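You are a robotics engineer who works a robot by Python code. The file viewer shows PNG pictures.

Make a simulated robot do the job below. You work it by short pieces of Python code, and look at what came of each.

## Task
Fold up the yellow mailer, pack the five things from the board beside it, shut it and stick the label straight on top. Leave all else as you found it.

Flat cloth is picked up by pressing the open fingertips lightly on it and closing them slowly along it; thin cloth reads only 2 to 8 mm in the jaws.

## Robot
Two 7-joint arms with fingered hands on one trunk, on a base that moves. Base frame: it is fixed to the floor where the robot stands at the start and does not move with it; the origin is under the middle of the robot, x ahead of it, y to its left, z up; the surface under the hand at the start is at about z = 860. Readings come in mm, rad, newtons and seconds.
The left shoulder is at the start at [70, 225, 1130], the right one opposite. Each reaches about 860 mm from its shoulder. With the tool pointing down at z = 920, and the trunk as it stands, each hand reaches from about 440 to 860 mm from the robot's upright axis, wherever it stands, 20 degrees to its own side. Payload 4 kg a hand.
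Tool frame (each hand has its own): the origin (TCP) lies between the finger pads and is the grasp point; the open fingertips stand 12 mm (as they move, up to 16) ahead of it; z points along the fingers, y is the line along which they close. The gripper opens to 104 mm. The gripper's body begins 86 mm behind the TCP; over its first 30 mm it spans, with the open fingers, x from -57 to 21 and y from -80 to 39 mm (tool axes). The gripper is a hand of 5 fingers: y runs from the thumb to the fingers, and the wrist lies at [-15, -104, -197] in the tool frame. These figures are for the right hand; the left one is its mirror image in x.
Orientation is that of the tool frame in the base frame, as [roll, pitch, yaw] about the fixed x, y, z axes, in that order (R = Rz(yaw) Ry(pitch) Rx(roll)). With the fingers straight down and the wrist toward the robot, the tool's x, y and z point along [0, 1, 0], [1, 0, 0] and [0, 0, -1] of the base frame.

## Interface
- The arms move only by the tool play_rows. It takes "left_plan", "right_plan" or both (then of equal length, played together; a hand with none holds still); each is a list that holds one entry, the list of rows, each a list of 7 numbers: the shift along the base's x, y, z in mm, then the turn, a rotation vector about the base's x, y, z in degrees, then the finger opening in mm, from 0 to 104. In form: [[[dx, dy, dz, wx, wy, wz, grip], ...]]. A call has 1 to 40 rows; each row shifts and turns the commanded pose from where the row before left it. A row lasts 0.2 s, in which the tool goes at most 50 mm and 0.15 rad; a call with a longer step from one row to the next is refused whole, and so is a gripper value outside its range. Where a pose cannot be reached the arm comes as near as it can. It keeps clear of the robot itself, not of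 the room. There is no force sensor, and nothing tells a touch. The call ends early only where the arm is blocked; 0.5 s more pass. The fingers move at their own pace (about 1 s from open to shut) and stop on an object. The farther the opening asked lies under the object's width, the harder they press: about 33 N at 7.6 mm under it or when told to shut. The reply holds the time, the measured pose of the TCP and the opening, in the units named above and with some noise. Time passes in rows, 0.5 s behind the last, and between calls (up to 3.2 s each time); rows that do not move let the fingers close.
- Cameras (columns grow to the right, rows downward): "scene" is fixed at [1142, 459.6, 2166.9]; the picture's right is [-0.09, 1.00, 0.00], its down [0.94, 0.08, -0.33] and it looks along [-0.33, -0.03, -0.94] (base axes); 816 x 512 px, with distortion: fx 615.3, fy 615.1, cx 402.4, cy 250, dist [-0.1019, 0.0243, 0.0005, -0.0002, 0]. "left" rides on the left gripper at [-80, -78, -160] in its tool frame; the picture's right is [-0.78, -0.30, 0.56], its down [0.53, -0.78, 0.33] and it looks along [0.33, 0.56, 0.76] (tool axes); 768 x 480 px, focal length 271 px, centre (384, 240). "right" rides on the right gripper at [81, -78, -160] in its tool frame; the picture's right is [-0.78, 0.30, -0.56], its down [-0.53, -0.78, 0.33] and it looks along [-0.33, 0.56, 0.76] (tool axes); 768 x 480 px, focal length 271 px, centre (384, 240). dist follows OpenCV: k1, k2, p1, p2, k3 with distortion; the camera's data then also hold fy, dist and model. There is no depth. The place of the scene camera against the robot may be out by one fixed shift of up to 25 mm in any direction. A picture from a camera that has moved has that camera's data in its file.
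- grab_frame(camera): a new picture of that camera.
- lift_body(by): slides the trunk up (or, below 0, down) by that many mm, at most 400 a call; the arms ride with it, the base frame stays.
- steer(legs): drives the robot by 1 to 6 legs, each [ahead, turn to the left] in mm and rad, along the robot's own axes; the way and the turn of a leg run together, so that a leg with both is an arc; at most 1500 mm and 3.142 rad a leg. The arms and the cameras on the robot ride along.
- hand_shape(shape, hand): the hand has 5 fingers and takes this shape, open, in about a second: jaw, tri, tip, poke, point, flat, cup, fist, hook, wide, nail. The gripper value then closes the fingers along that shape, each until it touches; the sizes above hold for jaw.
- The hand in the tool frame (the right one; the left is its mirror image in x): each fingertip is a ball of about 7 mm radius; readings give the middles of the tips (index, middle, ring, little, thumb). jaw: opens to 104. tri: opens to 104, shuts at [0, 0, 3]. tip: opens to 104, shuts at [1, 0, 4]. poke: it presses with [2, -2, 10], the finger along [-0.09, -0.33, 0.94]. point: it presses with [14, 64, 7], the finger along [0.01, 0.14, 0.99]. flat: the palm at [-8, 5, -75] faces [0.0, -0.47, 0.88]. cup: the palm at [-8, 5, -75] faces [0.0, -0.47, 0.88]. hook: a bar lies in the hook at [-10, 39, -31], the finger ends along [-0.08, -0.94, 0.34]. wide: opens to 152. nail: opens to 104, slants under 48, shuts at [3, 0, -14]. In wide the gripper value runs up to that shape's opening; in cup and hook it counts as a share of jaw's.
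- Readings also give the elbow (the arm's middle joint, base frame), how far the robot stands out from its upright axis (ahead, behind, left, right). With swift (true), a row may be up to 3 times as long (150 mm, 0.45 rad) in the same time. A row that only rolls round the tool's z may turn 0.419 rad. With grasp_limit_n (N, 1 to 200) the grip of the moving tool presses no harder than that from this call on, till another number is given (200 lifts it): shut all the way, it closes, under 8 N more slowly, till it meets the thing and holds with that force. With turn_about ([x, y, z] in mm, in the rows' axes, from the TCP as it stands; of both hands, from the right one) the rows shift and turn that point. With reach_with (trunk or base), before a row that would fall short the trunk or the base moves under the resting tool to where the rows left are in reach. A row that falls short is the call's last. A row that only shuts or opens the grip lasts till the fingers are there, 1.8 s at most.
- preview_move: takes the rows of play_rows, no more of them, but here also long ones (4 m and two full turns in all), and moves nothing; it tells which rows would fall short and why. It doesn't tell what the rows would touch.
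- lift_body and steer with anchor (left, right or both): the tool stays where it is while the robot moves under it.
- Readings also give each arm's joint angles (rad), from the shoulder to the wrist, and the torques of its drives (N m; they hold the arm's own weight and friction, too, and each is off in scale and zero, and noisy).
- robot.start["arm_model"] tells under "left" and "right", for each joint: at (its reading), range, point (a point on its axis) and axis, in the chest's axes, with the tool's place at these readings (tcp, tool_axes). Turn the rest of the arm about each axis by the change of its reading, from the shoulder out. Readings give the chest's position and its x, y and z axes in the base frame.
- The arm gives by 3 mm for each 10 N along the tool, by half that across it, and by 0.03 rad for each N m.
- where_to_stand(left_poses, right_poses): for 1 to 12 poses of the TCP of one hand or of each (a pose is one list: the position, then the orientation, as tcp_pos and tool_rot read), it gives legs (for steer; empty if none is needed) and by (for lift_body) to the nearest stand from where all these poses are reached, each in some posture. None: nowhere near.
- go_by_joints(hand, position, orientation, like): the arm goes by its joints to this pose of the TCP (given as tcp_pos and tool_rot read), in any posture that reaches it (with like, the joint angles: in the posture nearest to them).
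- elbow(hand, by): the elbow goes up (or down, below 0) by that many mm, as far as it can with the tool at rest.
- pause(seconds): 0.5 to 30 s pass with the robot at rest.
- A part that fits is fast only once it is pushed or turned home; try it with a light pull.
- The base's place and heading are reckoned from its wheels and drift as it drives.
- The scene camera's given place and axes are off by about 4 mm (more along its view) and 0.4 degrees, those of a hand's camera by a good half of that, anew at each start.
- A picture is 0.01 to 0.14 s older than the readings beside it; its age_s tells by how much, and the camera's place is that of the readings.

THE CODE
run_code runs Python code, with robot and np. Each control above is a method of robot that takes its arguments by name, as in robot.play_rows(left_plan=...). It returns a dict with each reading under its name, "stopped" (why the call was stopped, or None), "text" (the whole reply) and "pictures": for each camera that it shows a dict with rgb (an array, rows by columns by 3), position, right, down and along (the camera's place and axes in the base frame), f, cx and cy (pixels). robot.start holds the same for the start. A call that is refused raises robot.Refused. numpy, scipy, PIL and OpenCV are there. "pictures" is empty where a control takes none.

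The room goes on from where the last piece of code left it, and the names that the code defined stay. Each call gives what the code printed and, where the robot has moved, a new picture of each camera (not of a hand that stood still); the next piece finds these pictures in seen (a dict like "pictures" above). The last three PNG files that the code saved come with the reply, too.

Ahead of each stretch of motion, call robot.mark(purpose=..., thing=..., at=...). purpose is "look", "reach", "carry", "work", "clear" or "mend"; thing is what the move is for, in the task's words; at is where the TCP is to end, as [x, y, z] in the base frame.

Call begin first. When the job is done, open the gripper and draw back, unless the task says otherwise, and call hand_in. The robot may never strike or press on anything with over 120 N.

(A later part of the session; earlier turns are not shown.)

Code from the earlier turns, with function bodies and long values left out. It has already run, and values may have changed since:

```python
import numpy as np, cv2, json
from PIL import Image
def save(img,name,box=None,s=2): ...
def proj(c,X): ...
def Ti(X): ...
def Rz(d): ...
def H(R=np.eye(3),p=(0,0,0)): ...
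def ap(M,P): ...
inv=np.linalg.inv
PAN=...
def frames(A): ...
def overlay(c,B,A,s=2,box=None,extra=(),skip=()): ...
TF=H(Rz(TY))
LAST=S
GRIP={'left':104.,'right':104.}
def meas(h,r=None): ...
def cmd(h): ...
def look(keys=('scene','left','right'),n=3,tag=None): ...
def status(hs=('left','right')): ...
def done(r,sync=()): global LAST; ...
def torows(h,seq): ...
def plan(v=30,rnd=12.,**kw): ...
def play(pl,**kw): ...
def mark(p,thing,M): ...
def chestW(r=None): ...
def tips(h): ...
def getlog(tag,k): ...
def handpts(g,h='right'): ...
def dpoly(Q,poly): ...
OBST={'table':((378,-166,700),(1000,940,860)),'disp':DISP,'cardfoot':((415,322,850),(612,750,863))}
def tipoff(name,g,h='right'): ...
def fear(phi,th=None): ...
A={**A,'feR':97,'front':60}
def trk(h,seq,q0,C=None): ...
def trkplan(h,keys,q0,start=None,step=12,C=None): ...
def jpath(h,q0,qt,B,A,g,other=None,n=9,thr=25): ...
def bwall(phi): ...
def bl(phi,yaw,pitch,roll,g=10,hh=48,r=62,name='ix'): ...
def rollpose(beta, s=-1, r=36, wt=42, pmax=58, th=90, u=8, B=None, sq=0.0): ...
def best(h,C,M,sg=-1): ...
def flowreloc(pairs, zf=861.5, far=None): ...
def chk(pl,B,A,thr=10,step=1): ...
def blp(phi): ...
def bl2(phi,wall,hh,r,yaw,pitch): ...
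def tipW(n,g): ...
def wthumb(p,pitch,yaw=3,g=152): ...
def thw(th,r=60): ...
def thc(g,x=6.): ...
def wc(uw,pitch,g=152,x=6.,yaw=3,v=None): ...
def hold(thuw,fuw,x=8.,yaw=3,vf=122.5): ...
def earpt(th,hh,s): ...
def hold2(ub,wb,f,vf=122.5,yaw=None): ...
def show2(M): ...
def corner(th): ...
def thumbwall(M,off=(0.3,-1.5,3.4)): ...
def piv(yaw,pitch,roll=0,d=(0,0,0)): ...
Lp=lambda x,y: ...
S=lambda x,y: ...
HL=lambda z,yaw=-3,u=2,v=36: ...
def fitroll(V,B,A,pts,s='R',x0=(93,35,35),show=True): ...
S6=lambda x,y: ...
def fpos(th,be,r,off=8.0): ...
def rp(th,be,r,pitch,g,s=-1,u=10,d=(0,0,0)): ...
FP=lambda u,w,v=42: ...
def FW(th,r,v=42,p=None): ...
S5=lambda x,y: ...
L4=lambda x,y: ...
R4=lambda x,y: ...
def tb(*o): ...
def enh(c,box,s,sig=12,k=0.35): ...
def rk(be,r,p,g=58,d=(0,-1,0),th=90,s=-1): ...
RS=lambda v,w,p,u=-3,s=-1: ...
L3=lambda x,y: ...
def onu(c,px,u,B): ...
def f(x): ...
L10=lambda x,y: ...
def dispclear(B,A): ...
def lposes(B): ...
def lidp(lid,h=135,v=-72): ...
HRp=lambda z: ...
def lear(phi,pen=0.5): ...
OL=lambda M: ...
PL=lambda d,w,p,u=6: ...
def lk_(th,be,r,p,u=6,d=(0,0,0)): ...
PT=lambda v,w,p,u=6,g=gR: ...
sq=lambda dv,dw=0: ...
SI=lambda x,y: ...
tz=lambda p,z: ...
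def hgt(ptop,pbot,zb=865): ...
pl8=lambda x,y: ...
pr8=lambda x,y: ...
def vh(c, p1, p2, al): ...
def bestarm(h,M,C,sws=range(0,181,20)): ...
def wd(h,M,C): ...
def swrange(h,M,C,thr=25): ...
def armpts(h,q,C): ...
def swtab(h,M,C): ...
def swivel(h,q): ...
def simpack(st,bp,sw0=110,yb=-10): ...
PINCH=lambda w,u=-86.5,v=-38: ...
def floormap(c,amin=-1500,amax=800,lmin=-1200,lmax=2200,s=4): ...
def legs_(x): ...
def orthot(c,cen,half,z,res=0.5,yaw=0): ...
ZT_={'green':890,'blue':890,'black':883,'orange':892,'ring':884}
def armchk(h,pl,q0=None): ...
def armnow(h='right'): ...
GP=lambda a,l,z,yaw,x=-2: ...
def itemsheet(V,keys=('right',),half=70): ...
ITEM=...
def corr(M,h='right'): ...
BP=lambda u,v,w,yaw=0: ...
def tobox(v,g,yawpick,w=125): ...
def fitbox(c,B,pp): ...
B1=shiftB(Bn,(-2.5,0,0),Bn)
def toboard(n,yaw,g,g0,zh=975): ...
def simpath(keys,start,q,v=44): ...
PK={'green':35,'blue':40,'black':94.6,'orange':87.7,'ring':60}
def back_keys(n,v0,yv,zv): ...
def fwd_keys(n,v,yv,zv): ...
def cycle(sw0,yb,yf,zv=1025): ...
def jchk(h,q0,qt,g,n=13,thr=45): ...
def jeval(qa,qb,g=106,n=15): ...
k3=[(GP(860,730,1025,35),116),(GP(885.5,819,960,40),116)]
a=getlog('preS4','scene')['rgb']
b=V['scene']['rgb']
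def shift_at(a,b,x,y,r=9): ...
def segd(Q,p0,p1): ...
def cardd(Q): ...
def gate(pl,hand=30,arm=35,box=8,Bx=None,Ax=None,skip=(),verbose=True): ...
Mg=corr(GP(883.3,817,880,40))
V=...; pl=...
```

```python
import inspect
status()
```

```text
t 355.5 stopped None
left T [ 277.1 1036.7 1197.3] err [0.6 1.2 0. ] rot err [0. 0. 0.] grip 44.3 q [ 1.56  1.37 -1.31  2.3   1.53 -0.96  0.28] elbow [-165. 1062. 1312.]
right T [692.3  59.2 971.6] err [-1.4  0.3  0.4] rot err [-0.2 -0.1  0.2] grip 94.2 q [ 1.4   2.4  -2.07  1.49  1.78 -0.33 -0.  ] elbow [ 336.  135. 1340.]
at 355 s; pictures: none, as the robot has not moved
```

```python
V=look(('scene','right'),3,'pre_blue')
Image.fromarray(V['right']['rgb']).resize((1536,960),Image.LANCZOS).save('a.png')
Image.fromarray(V['scene']['rgb']).resize((1632,1024),Image.LANCZOS).save('b.png')
print(ITEM,PK,ZT_,A)
```

```text
{'green': (871, 640, 94, 24), 'blue': (883.3, 817, 94, 24), 'black': (758.7, 832.7, 68.5, 17), 'orange': (755.5, 740.5, 55, 26), 'ring': (750.5, 650.5, 55, 18)} {'green': 35, 'blue': 40, 'black': 94.6, 'orange': 87.7, 'ring': 60} {'green': 890, 'blue': 890, 'black': 883, 'orange': 892, 'ring': 884} {'back': np.float64(83.88231645378), 'lid': np.float64(1.526031543073334), 'dustR': np.float64(5.8595858282727775), 'beR': 90, 'beL': 90, 'front': np.float64(88.27156861824764), 'feR': 90, 'feL': 90, 'outR': 90, 'inR': 90, 'brR': 90, 'tuck': 2.0, 'dustL': np.float64(1.31665449533031), 'outL': 90, 'brL': 90, 'inL': 90}
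at 355 s; pictures: a.png, b.png
```

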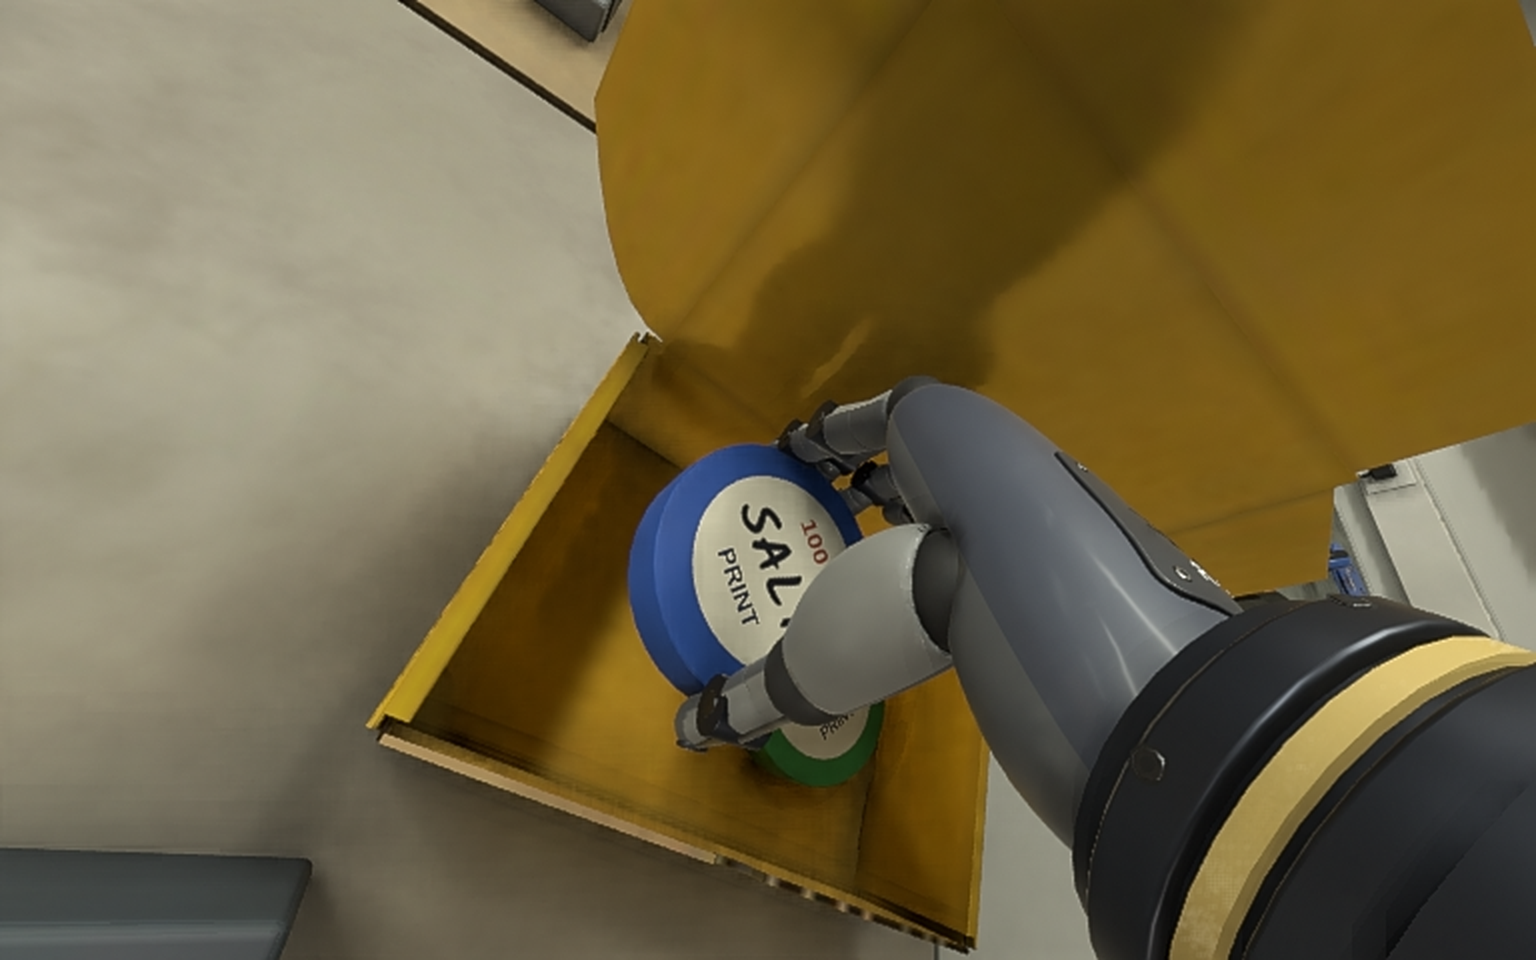

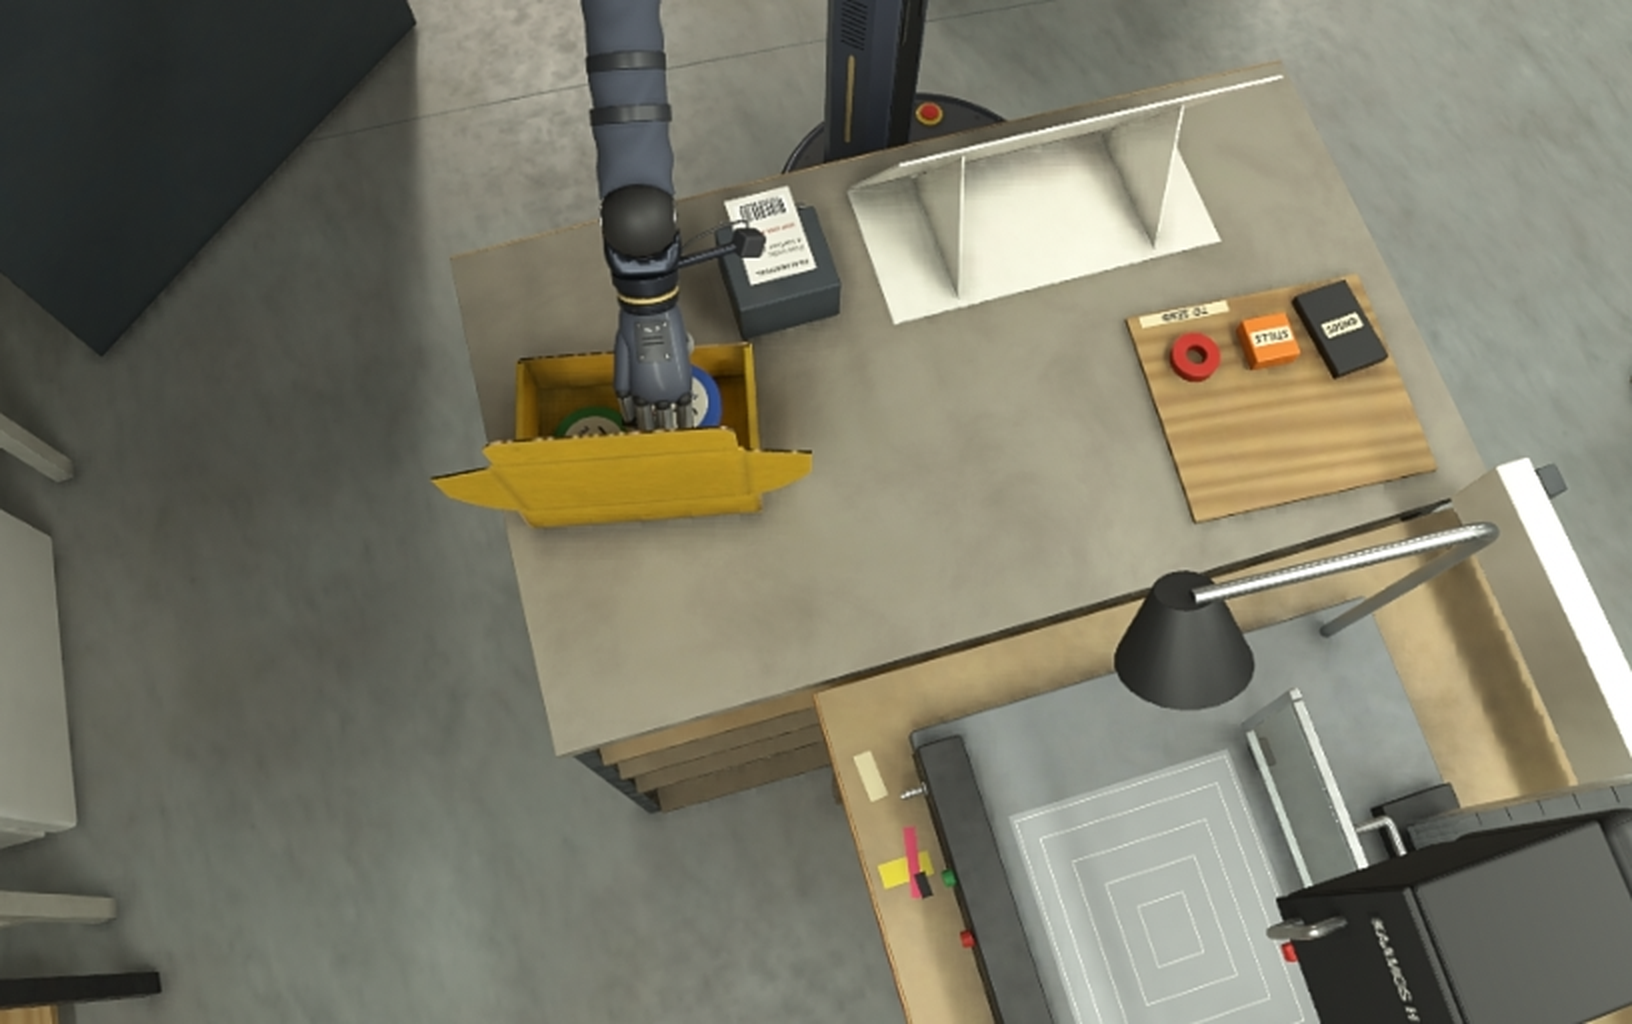

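```python
M1=corr(BP(-1,52,16.6))
pl=plan(v=20,right=[(corr(BP(-1,52,60)),84),(M1,84)])
if gate(pl,box=2):
    mark('carry','blue film can into the mailer',M1); play(pl); status()
V=look(('right',),2,'blue_down')
Image.fromarray(V['right']['rgb']).resize((1536,960),Image.LANCZOS).save('a.png')
print(ap(inv(B1),meas('right')[:3,3][None]))
```

```text
right arm-card 196 hand-card 145 disp 83 box (24, 'front:thP') ikerr 0.0 sw 121 q [ 1.68  2.31 -2.35  1.31  1.76 -0.24 -0.09]
t 357.3 stopped None
left T [ 275.7 1035.7 1197.9] err [-0.3 -0.2  0.6] rot err [0. 0. 0.] grip 44.3 q [ 1.56  1.37 -1.31  2.3   1.53 -0.96  0.28] elbow [-165. 1062. 1312.]
right T [694.9  59.6 876.5] err [-1.4  0.7 -0.9] rot err [-0.3 -0.2  0.2] grip 94.0 q [ 1.68  2.32 -2.35  1.31  1.75 -0.23 -0.08] elbow [ 359.  137. 1268.]
[[-0.90482601 52.37689925 15.3       ]]
at 357 s; pictures: scene, right, a.png
```

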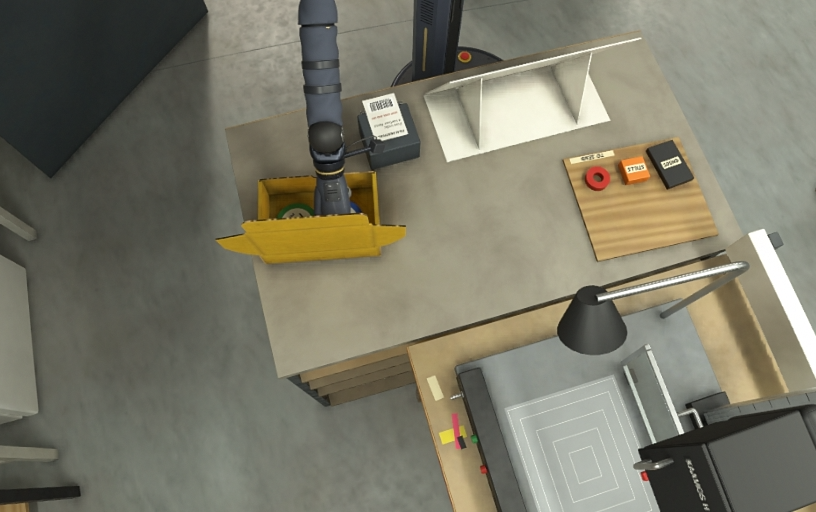

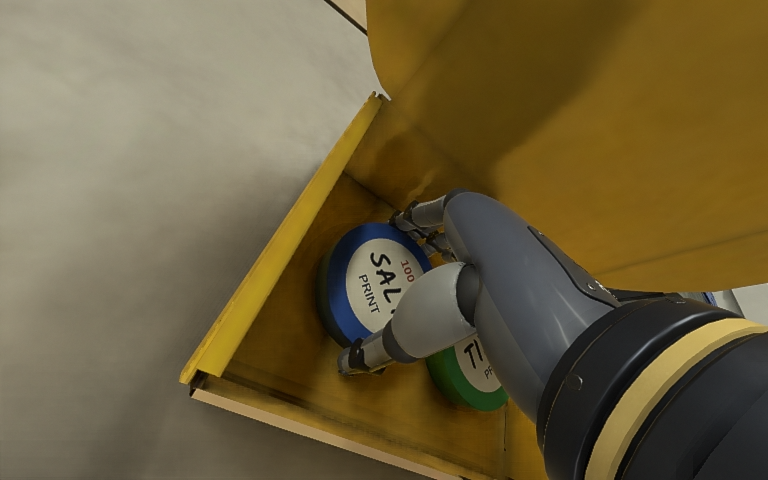

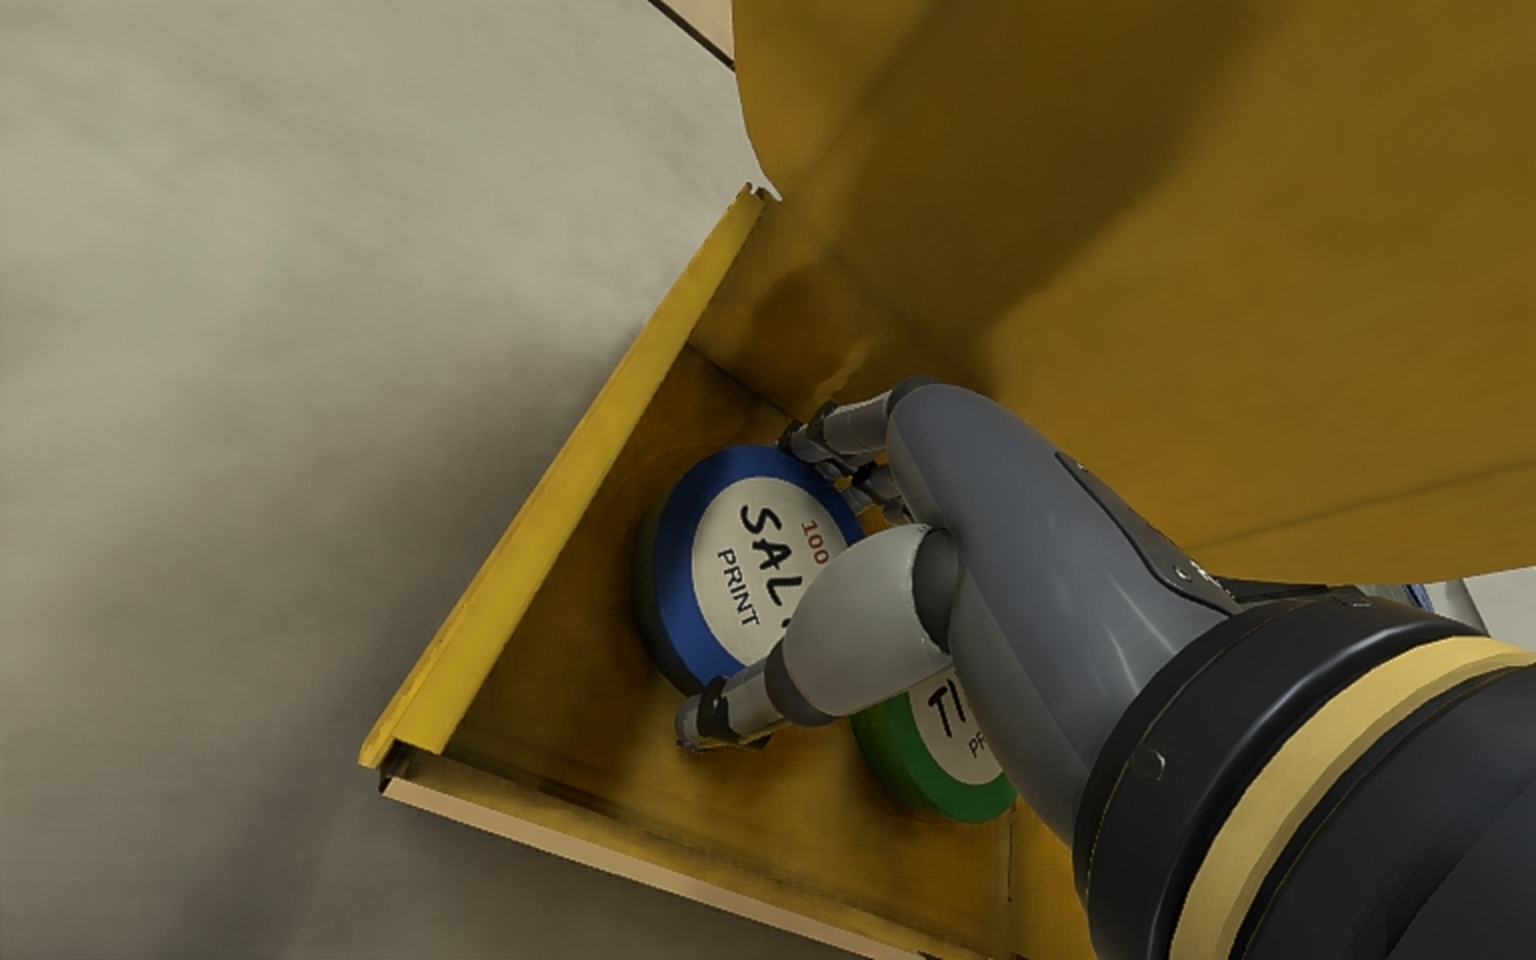

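```python
def boxdist(P,cen,half,yaw):
    Q=ap(inv(H(Rz(yaw),cen)),P); return np.linalg.norm(np.maximum(np.abs(Q)-half,0),axis=1)
IB={'black':((758.7,832.7,874.5),np.array([53.75,34.25,8.5]),4.7),'orange':((755.5,740.5,879),np.array([27.5,27.5,13]),-2.3),'ring':((750.5,650.5,875),np.array([27.5,27.5,9]),0)}
for n,gs,z in [('black',(80,84,88),879.5),('orange',(70,76,82),882),('ring',(70,76,82),879.5)]:
    for g in gs:
        Pn,Rn,Nn=handpts(g,'right'); a,l=ITEM[n][:2]; M=GP(a,l,z,PK[n]); Tq=ap(inv(TF),ap(M,Pn))
        print(n,g,{k:(round(float((boxdist(Tq,*IB[k])-Rn).min()),1),Nn[(boxdist(Tq,*IB[k])-Rn).argmin()]) for k in IB},'lowest',(Tq[:,2]-Rn).min().round(1))
for g in (55,68,84,104):
    print(g,[tipoff(f,g,'right').round(1) for f in range(5)] if False else '')
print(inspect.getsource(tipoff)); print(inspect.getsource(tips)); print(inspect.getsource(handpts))
```

```text
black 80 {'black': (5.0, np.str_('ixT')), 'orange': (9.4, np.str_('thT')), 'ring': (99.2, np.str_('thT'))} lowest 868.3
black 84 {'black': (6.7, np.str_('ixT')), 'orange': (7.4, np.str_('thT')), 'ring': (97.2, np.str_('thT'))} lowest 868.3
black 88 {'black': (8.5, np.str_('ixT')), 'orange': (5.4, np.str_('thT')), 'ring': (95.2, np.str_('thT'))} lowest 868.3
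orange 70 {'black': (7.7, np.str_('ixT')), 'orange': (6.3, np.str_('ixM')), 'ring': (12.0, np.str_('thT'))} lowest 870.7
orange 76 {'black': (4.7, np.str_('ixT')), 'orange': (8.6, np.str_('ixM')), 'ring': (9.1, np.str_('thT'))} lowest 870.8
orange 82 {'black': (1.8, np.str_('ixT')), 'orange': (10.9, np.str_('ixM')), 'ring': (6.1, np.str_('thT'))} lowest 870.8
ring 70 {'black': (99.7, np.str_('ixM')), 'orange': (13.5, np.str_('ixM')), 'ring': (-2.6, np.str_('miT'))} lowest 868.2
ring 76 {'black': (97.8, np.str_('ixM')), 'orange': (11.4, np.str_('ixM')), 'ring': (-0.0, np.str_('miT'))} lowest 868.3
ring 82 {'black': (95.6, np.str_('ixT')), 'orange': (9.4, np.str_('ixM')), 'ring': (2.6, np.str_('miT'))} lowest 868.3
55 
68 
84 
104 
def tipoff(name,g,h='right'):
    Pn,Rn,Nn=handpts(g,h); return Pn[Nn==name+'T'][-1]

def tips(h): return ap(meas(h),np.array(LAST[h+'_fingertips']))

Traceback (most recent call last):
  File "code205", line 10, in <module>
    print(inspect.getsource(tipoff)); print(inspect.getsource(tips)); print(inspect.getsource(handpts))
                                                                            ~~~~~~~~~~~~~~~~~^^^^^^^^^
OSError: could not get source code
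at 357 s; pictures: none, as the robot has not moved
```

```python
keys=[(BP(-1,52,60),104),(BP(-3,54,112),104)]+[(M,g) for (M,_),g in zip(back_keys('black',52,10,1025),(100,95,88,82,82))]
keys[-1]=(GP(758.7,832.7,945,PK['black']),82)
pl=plan(v=45,right=keys); print(len(pl['right']))
ok=gate(pl)
Q,E=trk('right',[M for M,g in pl['right']],LAST['right_joint angles']); print([round(swivel('right',q)) for q in Q]); print(Q[::5].round(2))
```

```text
26
right arm-card 68 hand-card 56 disp 73 box (17, 'front:thT') ikerr 0.0 sw 96 q [ 1.27  0.83 -1.6   1.19  1.9  -0.72 -0.72]
[122, 123, 122, 126, 122, 117, 113, 110, 108, 106, 105, 103, 102, 102, 102, 101, 101, 100, 100, 99, 99, 98, 98, 98, 97, 96]
[[ 1.62  2.32 -2.3   1.34  1.75 -0.25 -0.06]
 [ 1.34  2.45 -1.92  1.85  1.17 -0.46  0.67]
 [ 1.45  2.22 -1.84  2.12  0.9  -0.76  0.95]
 [ 1.46  1.83 -1.78  2.12  1.   -0.74  0.72]
 [ 1.47  1.32 -1.74  1.83  1.5  -0.68 -0.03]
 [ 1.27  0.83 -1.6   1.19  1.9  -0.72 -0.72]]
at 357 s; pictures: scene
```

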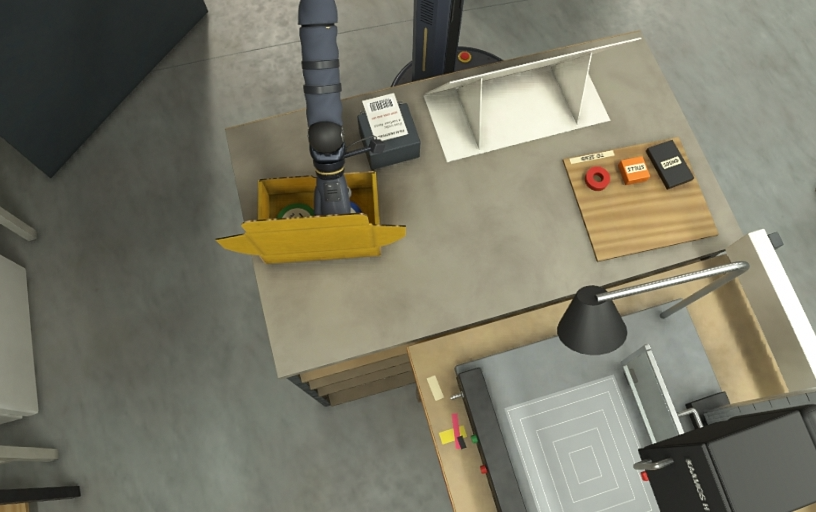

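```python
mark('clear','blue film can',BP(-3,54,112))
r=robot.hand_shape(shape='jaw',hand='right'); done(r); GRIP['right']=104; status()
V=look(('right',),1,'blue_rel'); Image.fromarray(V['right']['rgb']).save('a.png')
print(np.array(LAST['right_fingertips']).round(1))
if LAST['right_opening']>99 if 'right_opening' in LAST else True:
    pl=plan(v=45,right=keys)
    mark('reach','black cassette',keys[-1][0]); play(pl); status(); print(swivel('right',LAST['right_joint angles']))
    V=look(('scene','right'),3,'over_black'); itemsheet(V)
```

```text
t 358.2 stopped None
left T [ 276.1 1035.3 1197.9] err [ 0.2 -0.4  0.6] rot err [0. 0. 0.] grip 44.3 q [ 1.56  1.37 -1.31  2.3   1.53 -0.96  0.28] elbow [-165. 1062. 1312.]
right T [695.8  60.2 875.7] err [-0.7  1.6 -1.7] rot err [-0.2 -0.2  0.2] grip 95.5 q [ 1.68  2.31 -2.35  1.31  1.75 -0.23 -0.08] elbow [ 361.  137. 1269.]
[[  7.5  58.3   2.8]
 [-11.2  59.7   4.1]
 [-27.1  58.5  -0.4]
 [-43.6  55.7 -17.9]
 [ -0.3 -57.8   2.2]]
t 363.9 stopped None
left T [ 276.2 1035.4 1198. ] err [ 0.2 -0.3  0.7] rot err [0. 0. 0.] grip 44.3 q [ 1.57  1.36 -1.3   2.29  1.54 -0.97  0.28] elbow [-163. 1062. 1311.]
right T [757.3 835.1 945.8] err [-0.4  2.6  0.8] rot err [-0.1  0.3 -0.4] grip 80.4 q [ 1.24  0.83 -1.53  1.2   1.84 -0.75 -0.69] elbow [ 648.  463. 1227.]
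92.92834402112963
at 364 s; pictures: scene, right, a.png, o.png
```

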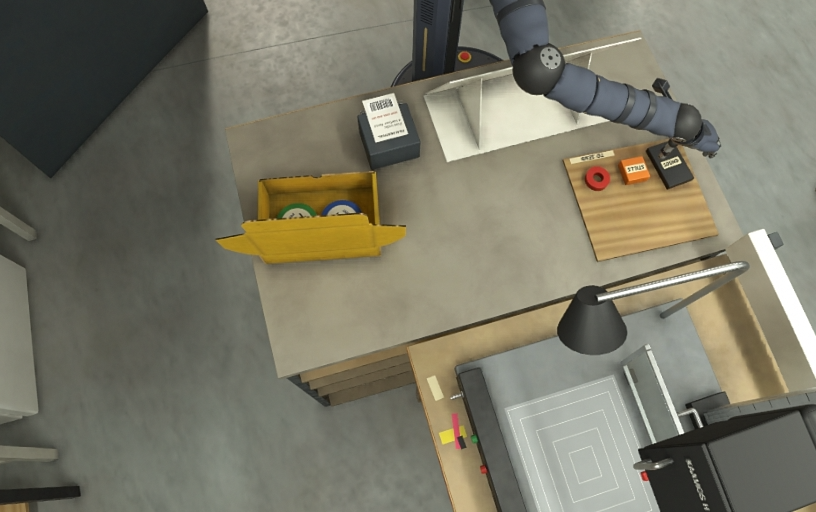

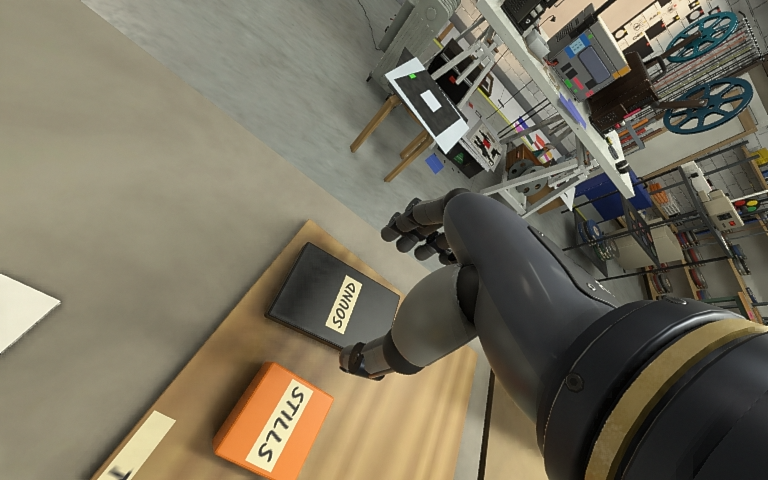

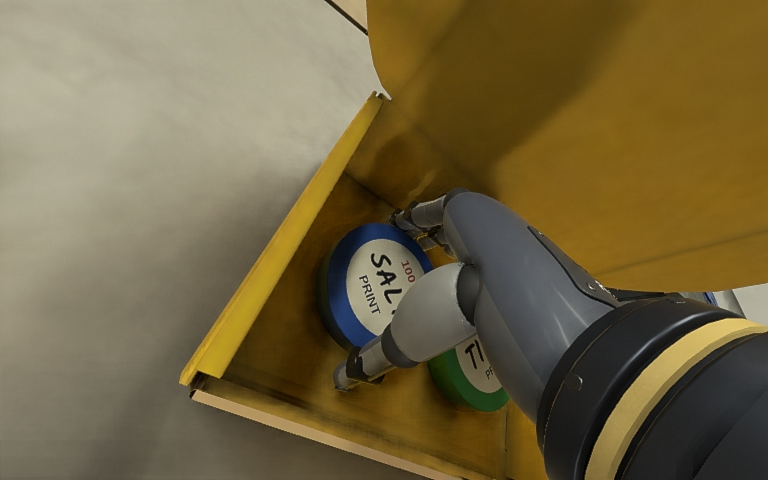

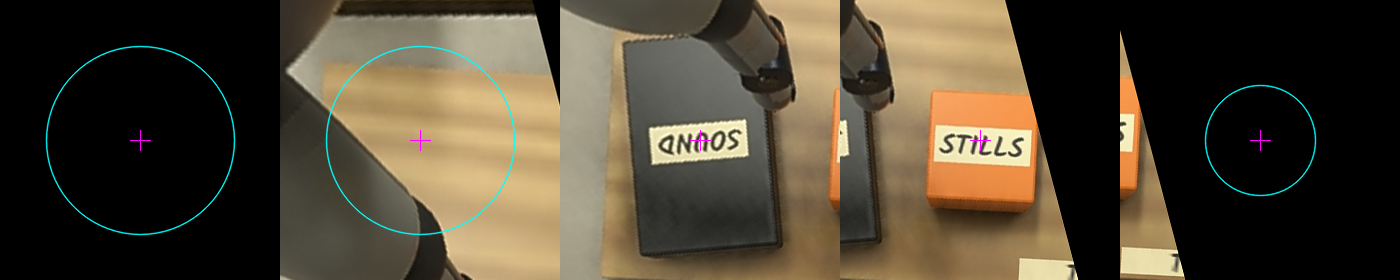

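```python
ITEM['black']=(757.4,833.0,68.5,17); ITEM['orange']=(753,739.3,55,26)
M1=corr(GP(757.4,833.0,879.5,PK['black']))
pl=plan(v=20,right=[(corr(GP(757.4,833.0,915,PK['black'])),82),(M1,82)])
if gate(pl):
    mark('reach','black cassette',M1); play(pl); status(); print([Ti(x).round(1) for x in tips('right')])
V=look(('right',),2,'black_down')
Image.fromarray(V['right']['rgb'][120:480,180:600]).resize((1260,1080),Image.LANCZOS).save('a.png')
```

```text
right arm-card 42 hand-card 73 disp 469 box (517, 'dustL:wrist') ikerr 0.0 sw 94 q [ 1.11  0.77 -1.5   1.07  1.9  -0.68 -0.84]
t 365.4 stopped None
left T [ 276.8 1034.1 1197.7] err [ 1.2 -1.3  0.4] rot err [0. 0. 0.] grip 44.3 q [ 1.56  1.37 -1.31  2.3   1.52 -0.96  0.28] elbow [-163. 1064. 1311.]
right T [752.3 831.5 879.5] err [-2.8  0.2  0.8] rot err [ 0.1  0.1 -0.2] grip 80.6 q [ 1.1   0.76 -1.5   1.07  1.9  -0.67 -0.84] elbow [ 636.  475. 1197.]
[array([742.9, 878.7, 875.6]), array([759.4, 880.5, 875.9]), array([776.6, 882.4, 878.3]), array([790.1, 882.3, 893.8]), array([756.1, 782.5, 877.3])]
at 365 s; pictures: scene, right, a.png
```

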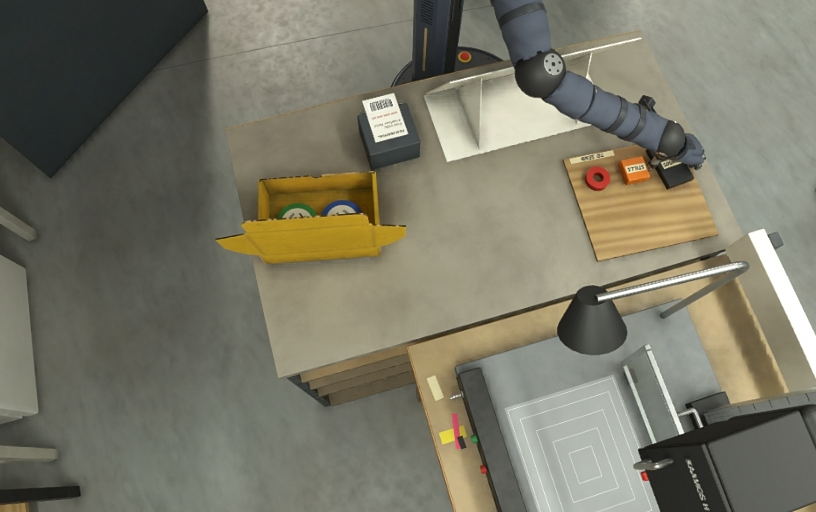

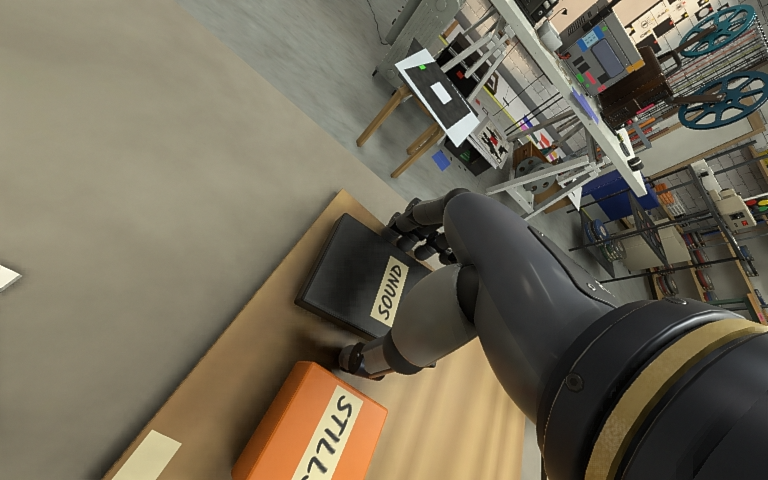

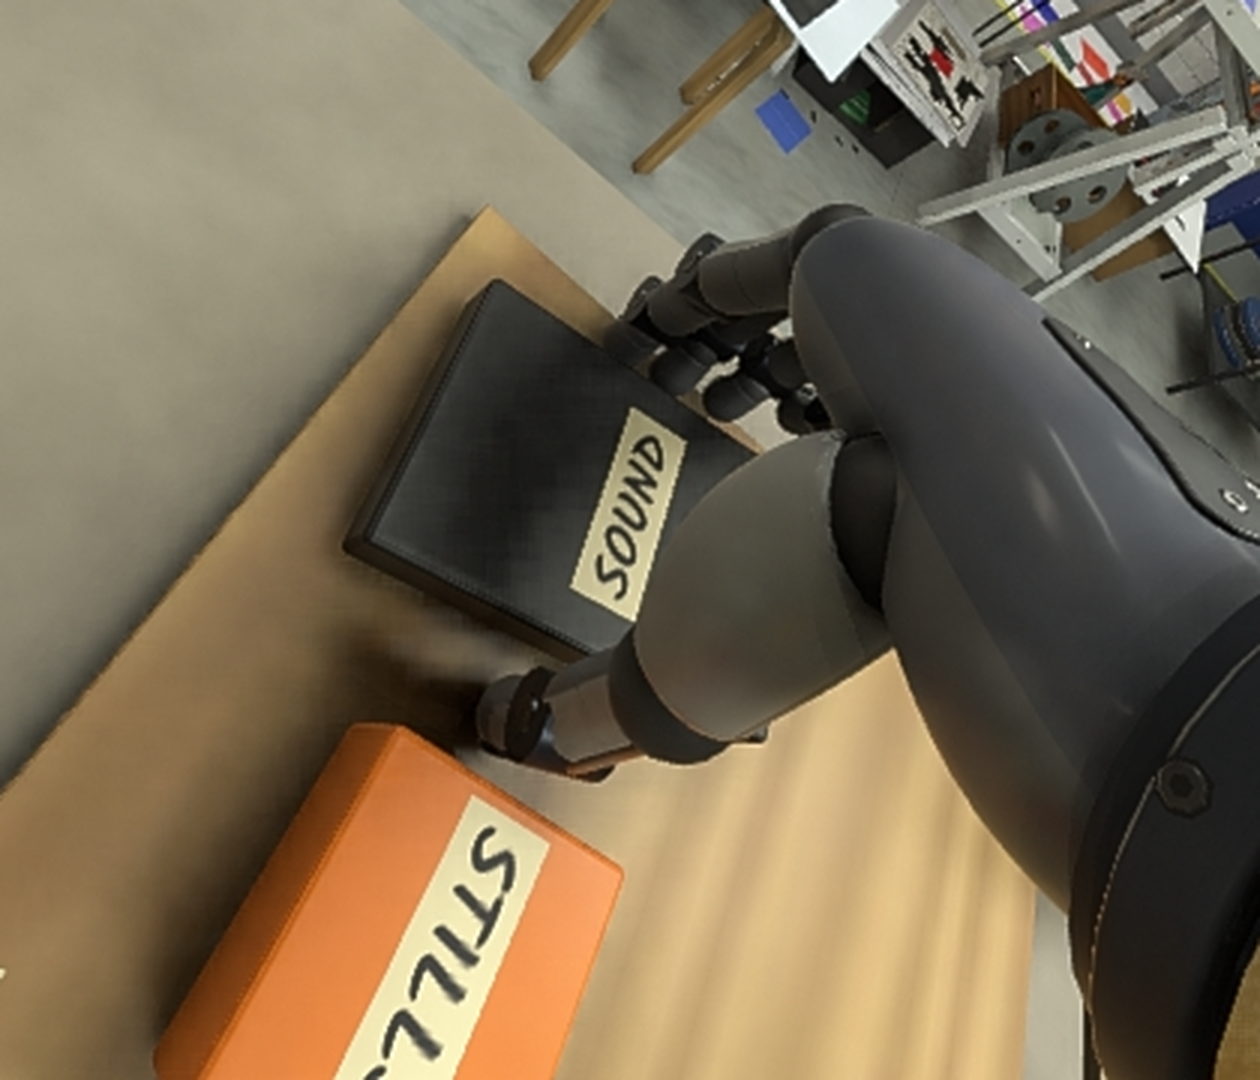

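```python
M0=cmd('right')
mark('reach','black cassette',M0)
play({'right':[(M0,58),(M0,58)]}); status(); gz=Ti(meas('right')[:3,3]); print(gz,[Ti(x).round(1) for x in tips('right')])
V=look(('right',),2,'black_grip')
Image.fromarray(V['right']['rgb'][120:480,180:600]).resize((1260,1080),Image.LANCZOS).save('a.png')
keys=[(M,58) for M,_ in fwd_keys('black',-46,10,1025)]
pl=plan(v=42,right=keys); print(len(pl['right']))
ok=gate(pl)
Q,E=trk('right',[M for M,g in pl['right']],LAST['right_joint angles']); print([round(swivel('right',q)) for q in Q]); print(Q[::5].round(2))
```

```text
t 366.9 stopped None
left T [ 276.7 1034.2 1197.8] err [ 1.1 -1.3  0.5] rot err [0. 0. 0.] grip 44.3 q [ 1.56  1.37 -1.31  2.3   1.53 -0.96  0.28] elbow [-163. 1064. 1311.]
right T [752.2 831.1 879.6] err [-2.8 -0.2  0.9] rot err [ 0.   0.1 -0. ] grip 60.7 q [ 1.1   0.76 -1.5   1.07  1.89 -0.67 -0.84] elbow [ 637.  478. 1196.]
[752.18387849 831.09039178 879.6       ] [array([742.7, 871.1, 875.3]), array([760. , 872.6, 875.2]), array([776.9, 874.3, 880.3]), array([791.2, 871.6, 891.7]), array([753.9, 792.4, 875.8])]
26
right arm-card 51 hand-card 53 disp 93 box (49, 'front:thT') ikerr 0.0 sw 100 q [ 1.74  2.44 -1.96  1.08  1.92 -0.67 -0.53]
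[93, 93, 94, 95, 95, 97, 98, 100, 102, 104, 105, 106, 107, 108, 111, 113, 115, 118, 122, 129, 129, 120, 112, 106, 102, 100]
[[ 1.13  0.78 -1.51  1.1   1.88 -0.69 -0.8 ]
 [ 1.31  1.29 -1.58  1.8   1.42 -0.69  0.03]
 [ 1.28  1.83 -1.66  2.12  0.94 -0.71  0.83]
 [ 1.29  2.24 -1.79  2.1   0.88 -0.64  1.03]
 [ 1.17  2.41 -1.96  1.74  1.48 -0.26  0.43]
 [ 1.74  2.44 -1.96  1.08  1.92 -0.67 -0.53]]
at 367 s; pictures: scene, right, a.png
```

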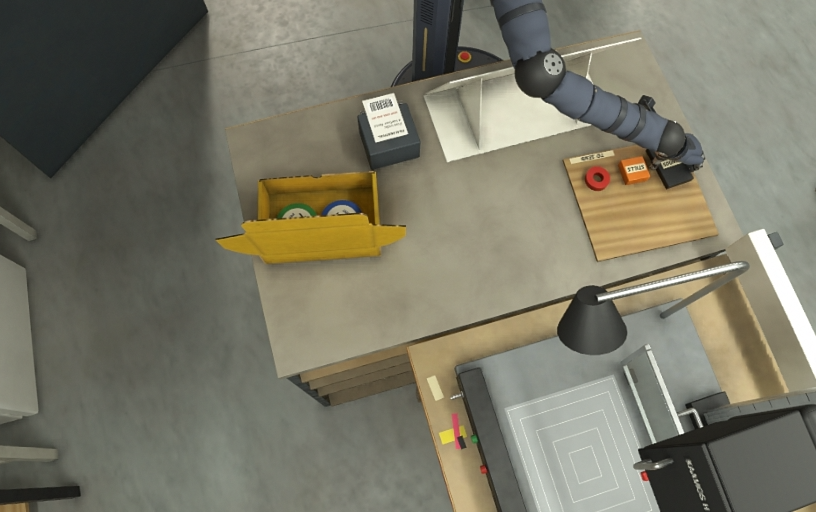

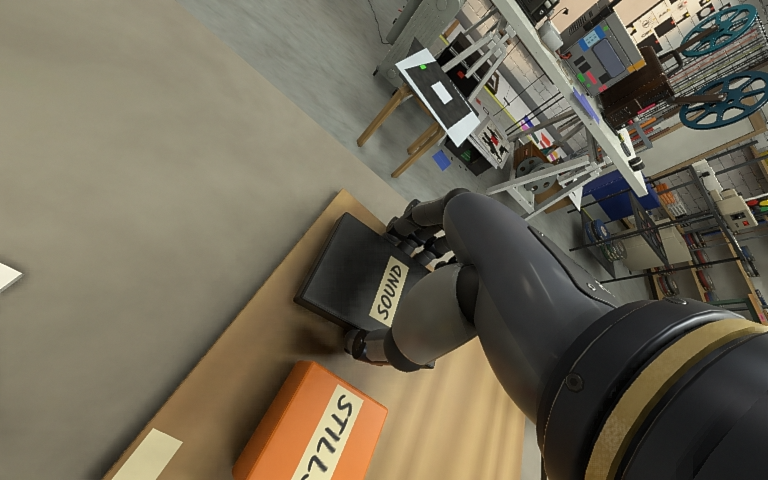

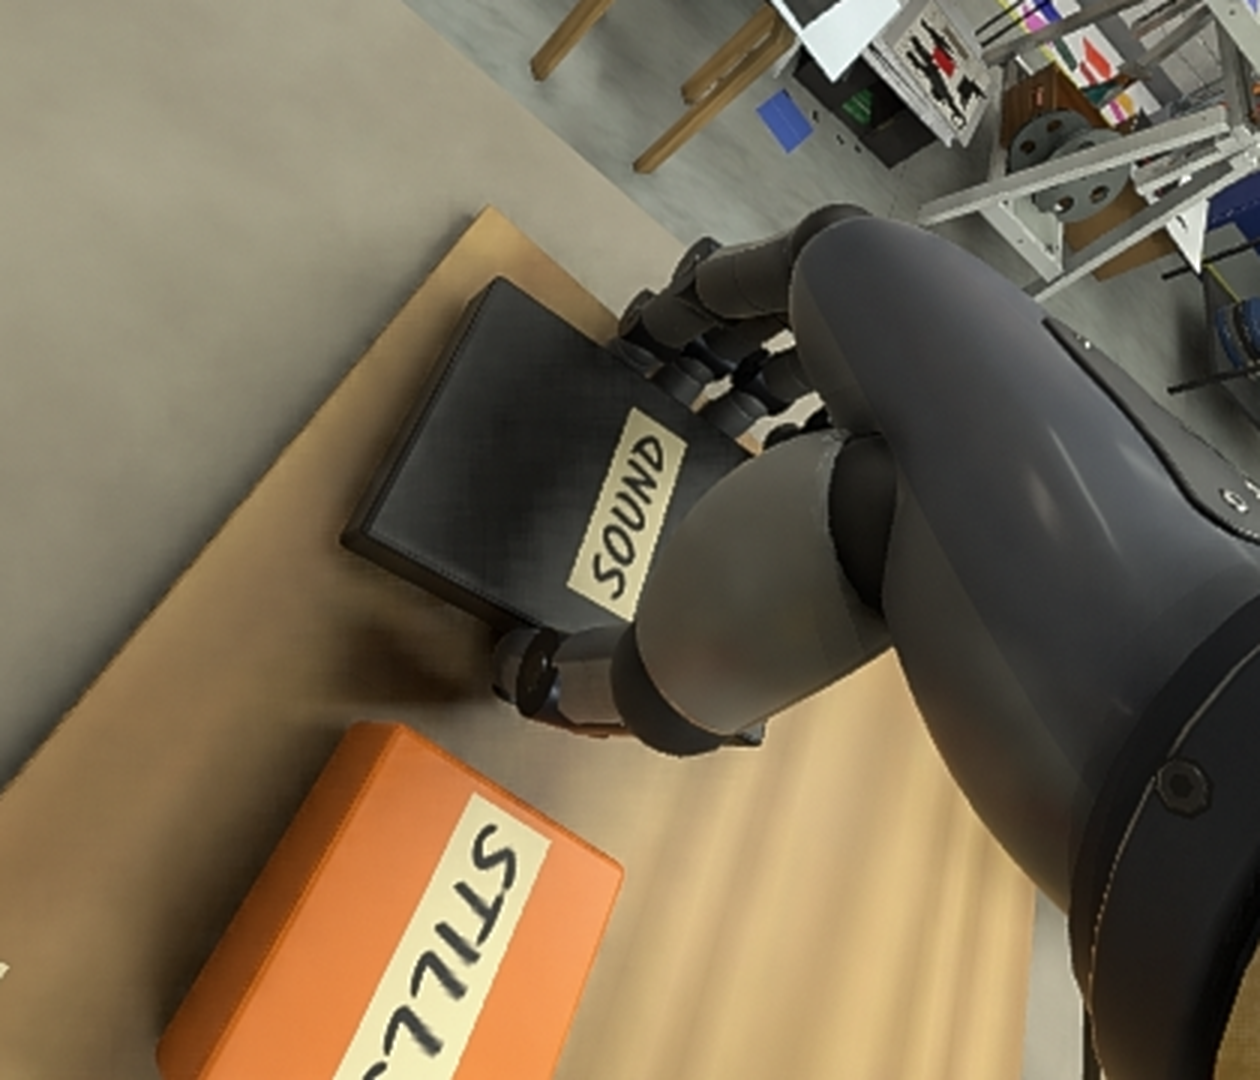

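```python
keys=[(M,54) for M,_ in fwd_keys('black',-44,10,1025)]
keys[0]=(H(p=(0,0,45))@cmd('right'),54)
keys[-1]=(BP(-2,-44,100),54)
pl=plan(v=42,right=keys)
if gate(pl):
    mark('carry','black cassette into the mailer',BP(-1,-44,38)); play(pl); status(); print(swivel('right',LAST['right_joint angles']))
V=look(('scene','right'),2,'black_over')
c=V['right']; im=c['rgb'].copy()
Image.fromarray(im).resize((1536,960),Image.LANCZOS).save('a.png')
```

```text
right arm-card 52 hand-card 53 disp 95 box (46, 'front:thT') ikerr 0.0 sw 100 q [ 1.76  2.44 -1.98  1.08  1.91 -0.66 -0.54]
t 372.6 stopped None
left T [ 277.3 1035.2 1197.1] err [ 1.3 -0.1 -0.2] rot err [0. 0. 0.] grip 44.3 q [ 1.56  1.37 -1.31  2.3   1.53 -0.97  0.28] elbow [-167. 1063. 1312.]
right T [673.6 -31.9 960.8] err [-2.3  2.2 -0.4] rot err [ 0.1 -0.1 -0.1] grip 59.1 q [ 1.71  2.43 -2.01  1.1   1.97 -0.62 -0.54] elbow [ 323.  137. 1267.]
104.29611575364818
at 373 s; pictures: scene, right, a.png
```

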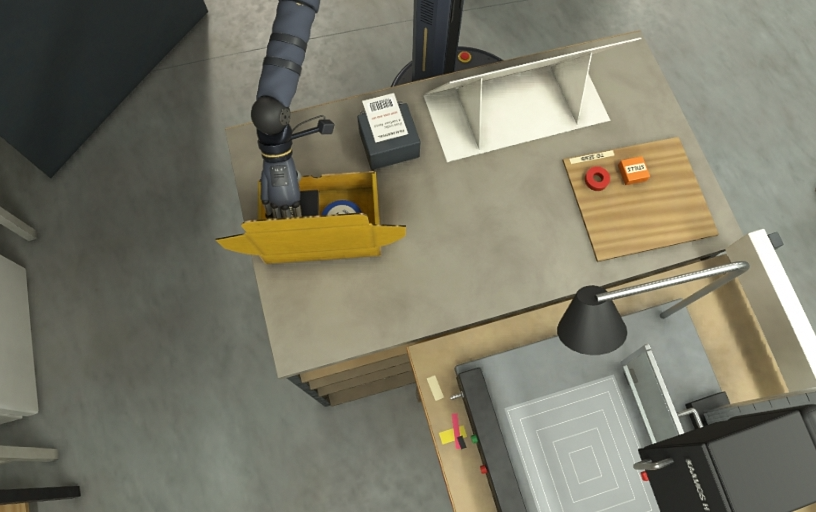

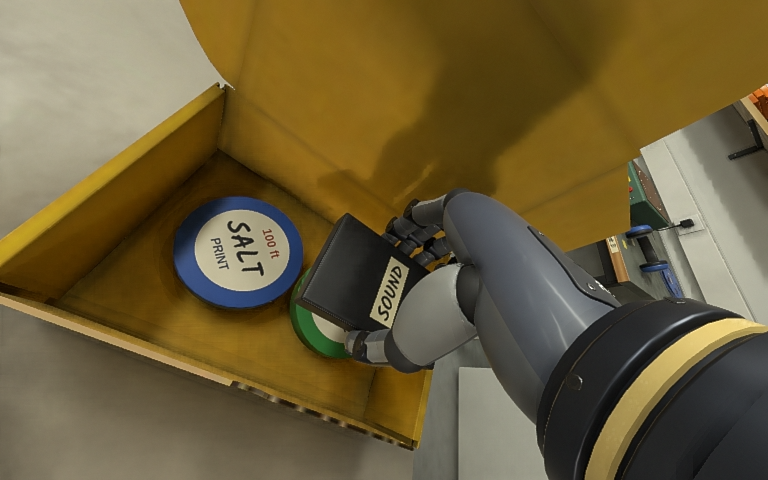

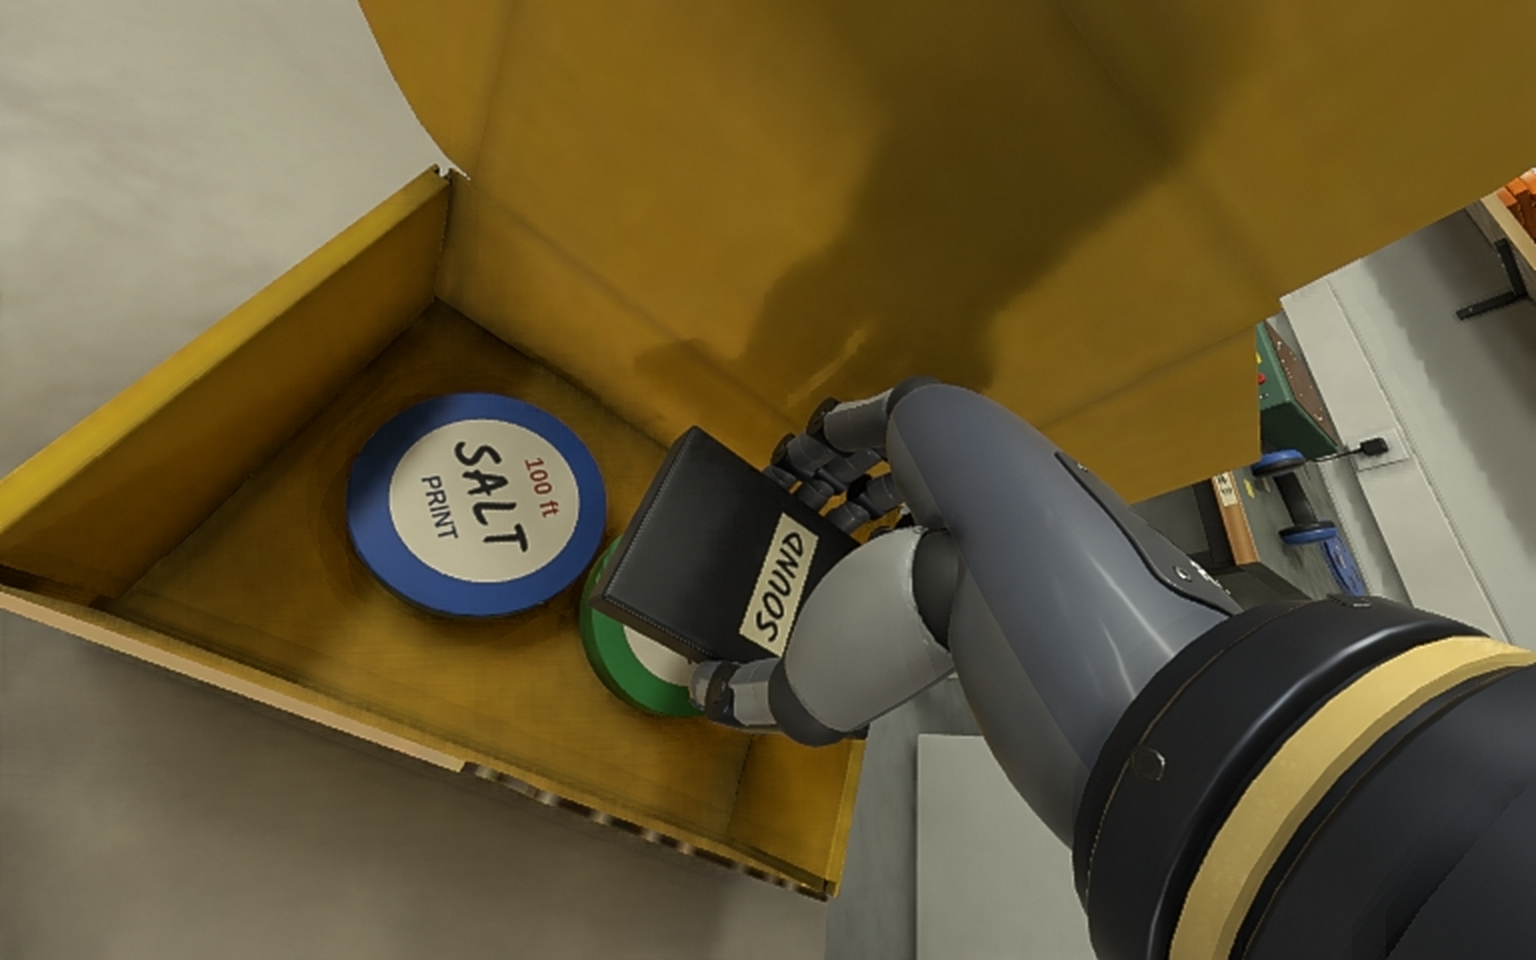

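```python
def orthob(c,B,w,hu=100,hv=140,res=0.4,cen=(0,0)):
    gu=np.arange(cen[0]+hu,cen[0]-hu,-res); gv=np.arange(cen[1]+hv,cen[1]-hv,-res); uu,vv=np.meshgrid(gu,gv,indexing='ij')
    X=ap(B,np.c_[uu.ravel(),vv.ravel(),np.full(uu.size,w)]); p=proj(c,X).reshape(uu.shape+(2,)).astype(np.float32)
    return cv2.remap(c['rgb'],p[...,0],p[...,1],cv2.INTER_CUBIC)
im=orthob(V['right'],B1,25.3).copy()
for v in (-50,50): cv2.circle(im,(int((140-v)/0.4),int(100/0.4)),int(47/0.4),(0,255,255),1,cv2.LINE_AA)
Image.fromarray(im).save('o.png'); print(B1[:3,3], ap(inv(B1),meas('right')[:3,3][None]))
```

```text
[641.46237955 242.00675406 861.2       ] [[ -3.96576335 -41.45572121  99.6       ]]
at 373 s; pictures: o.png
```

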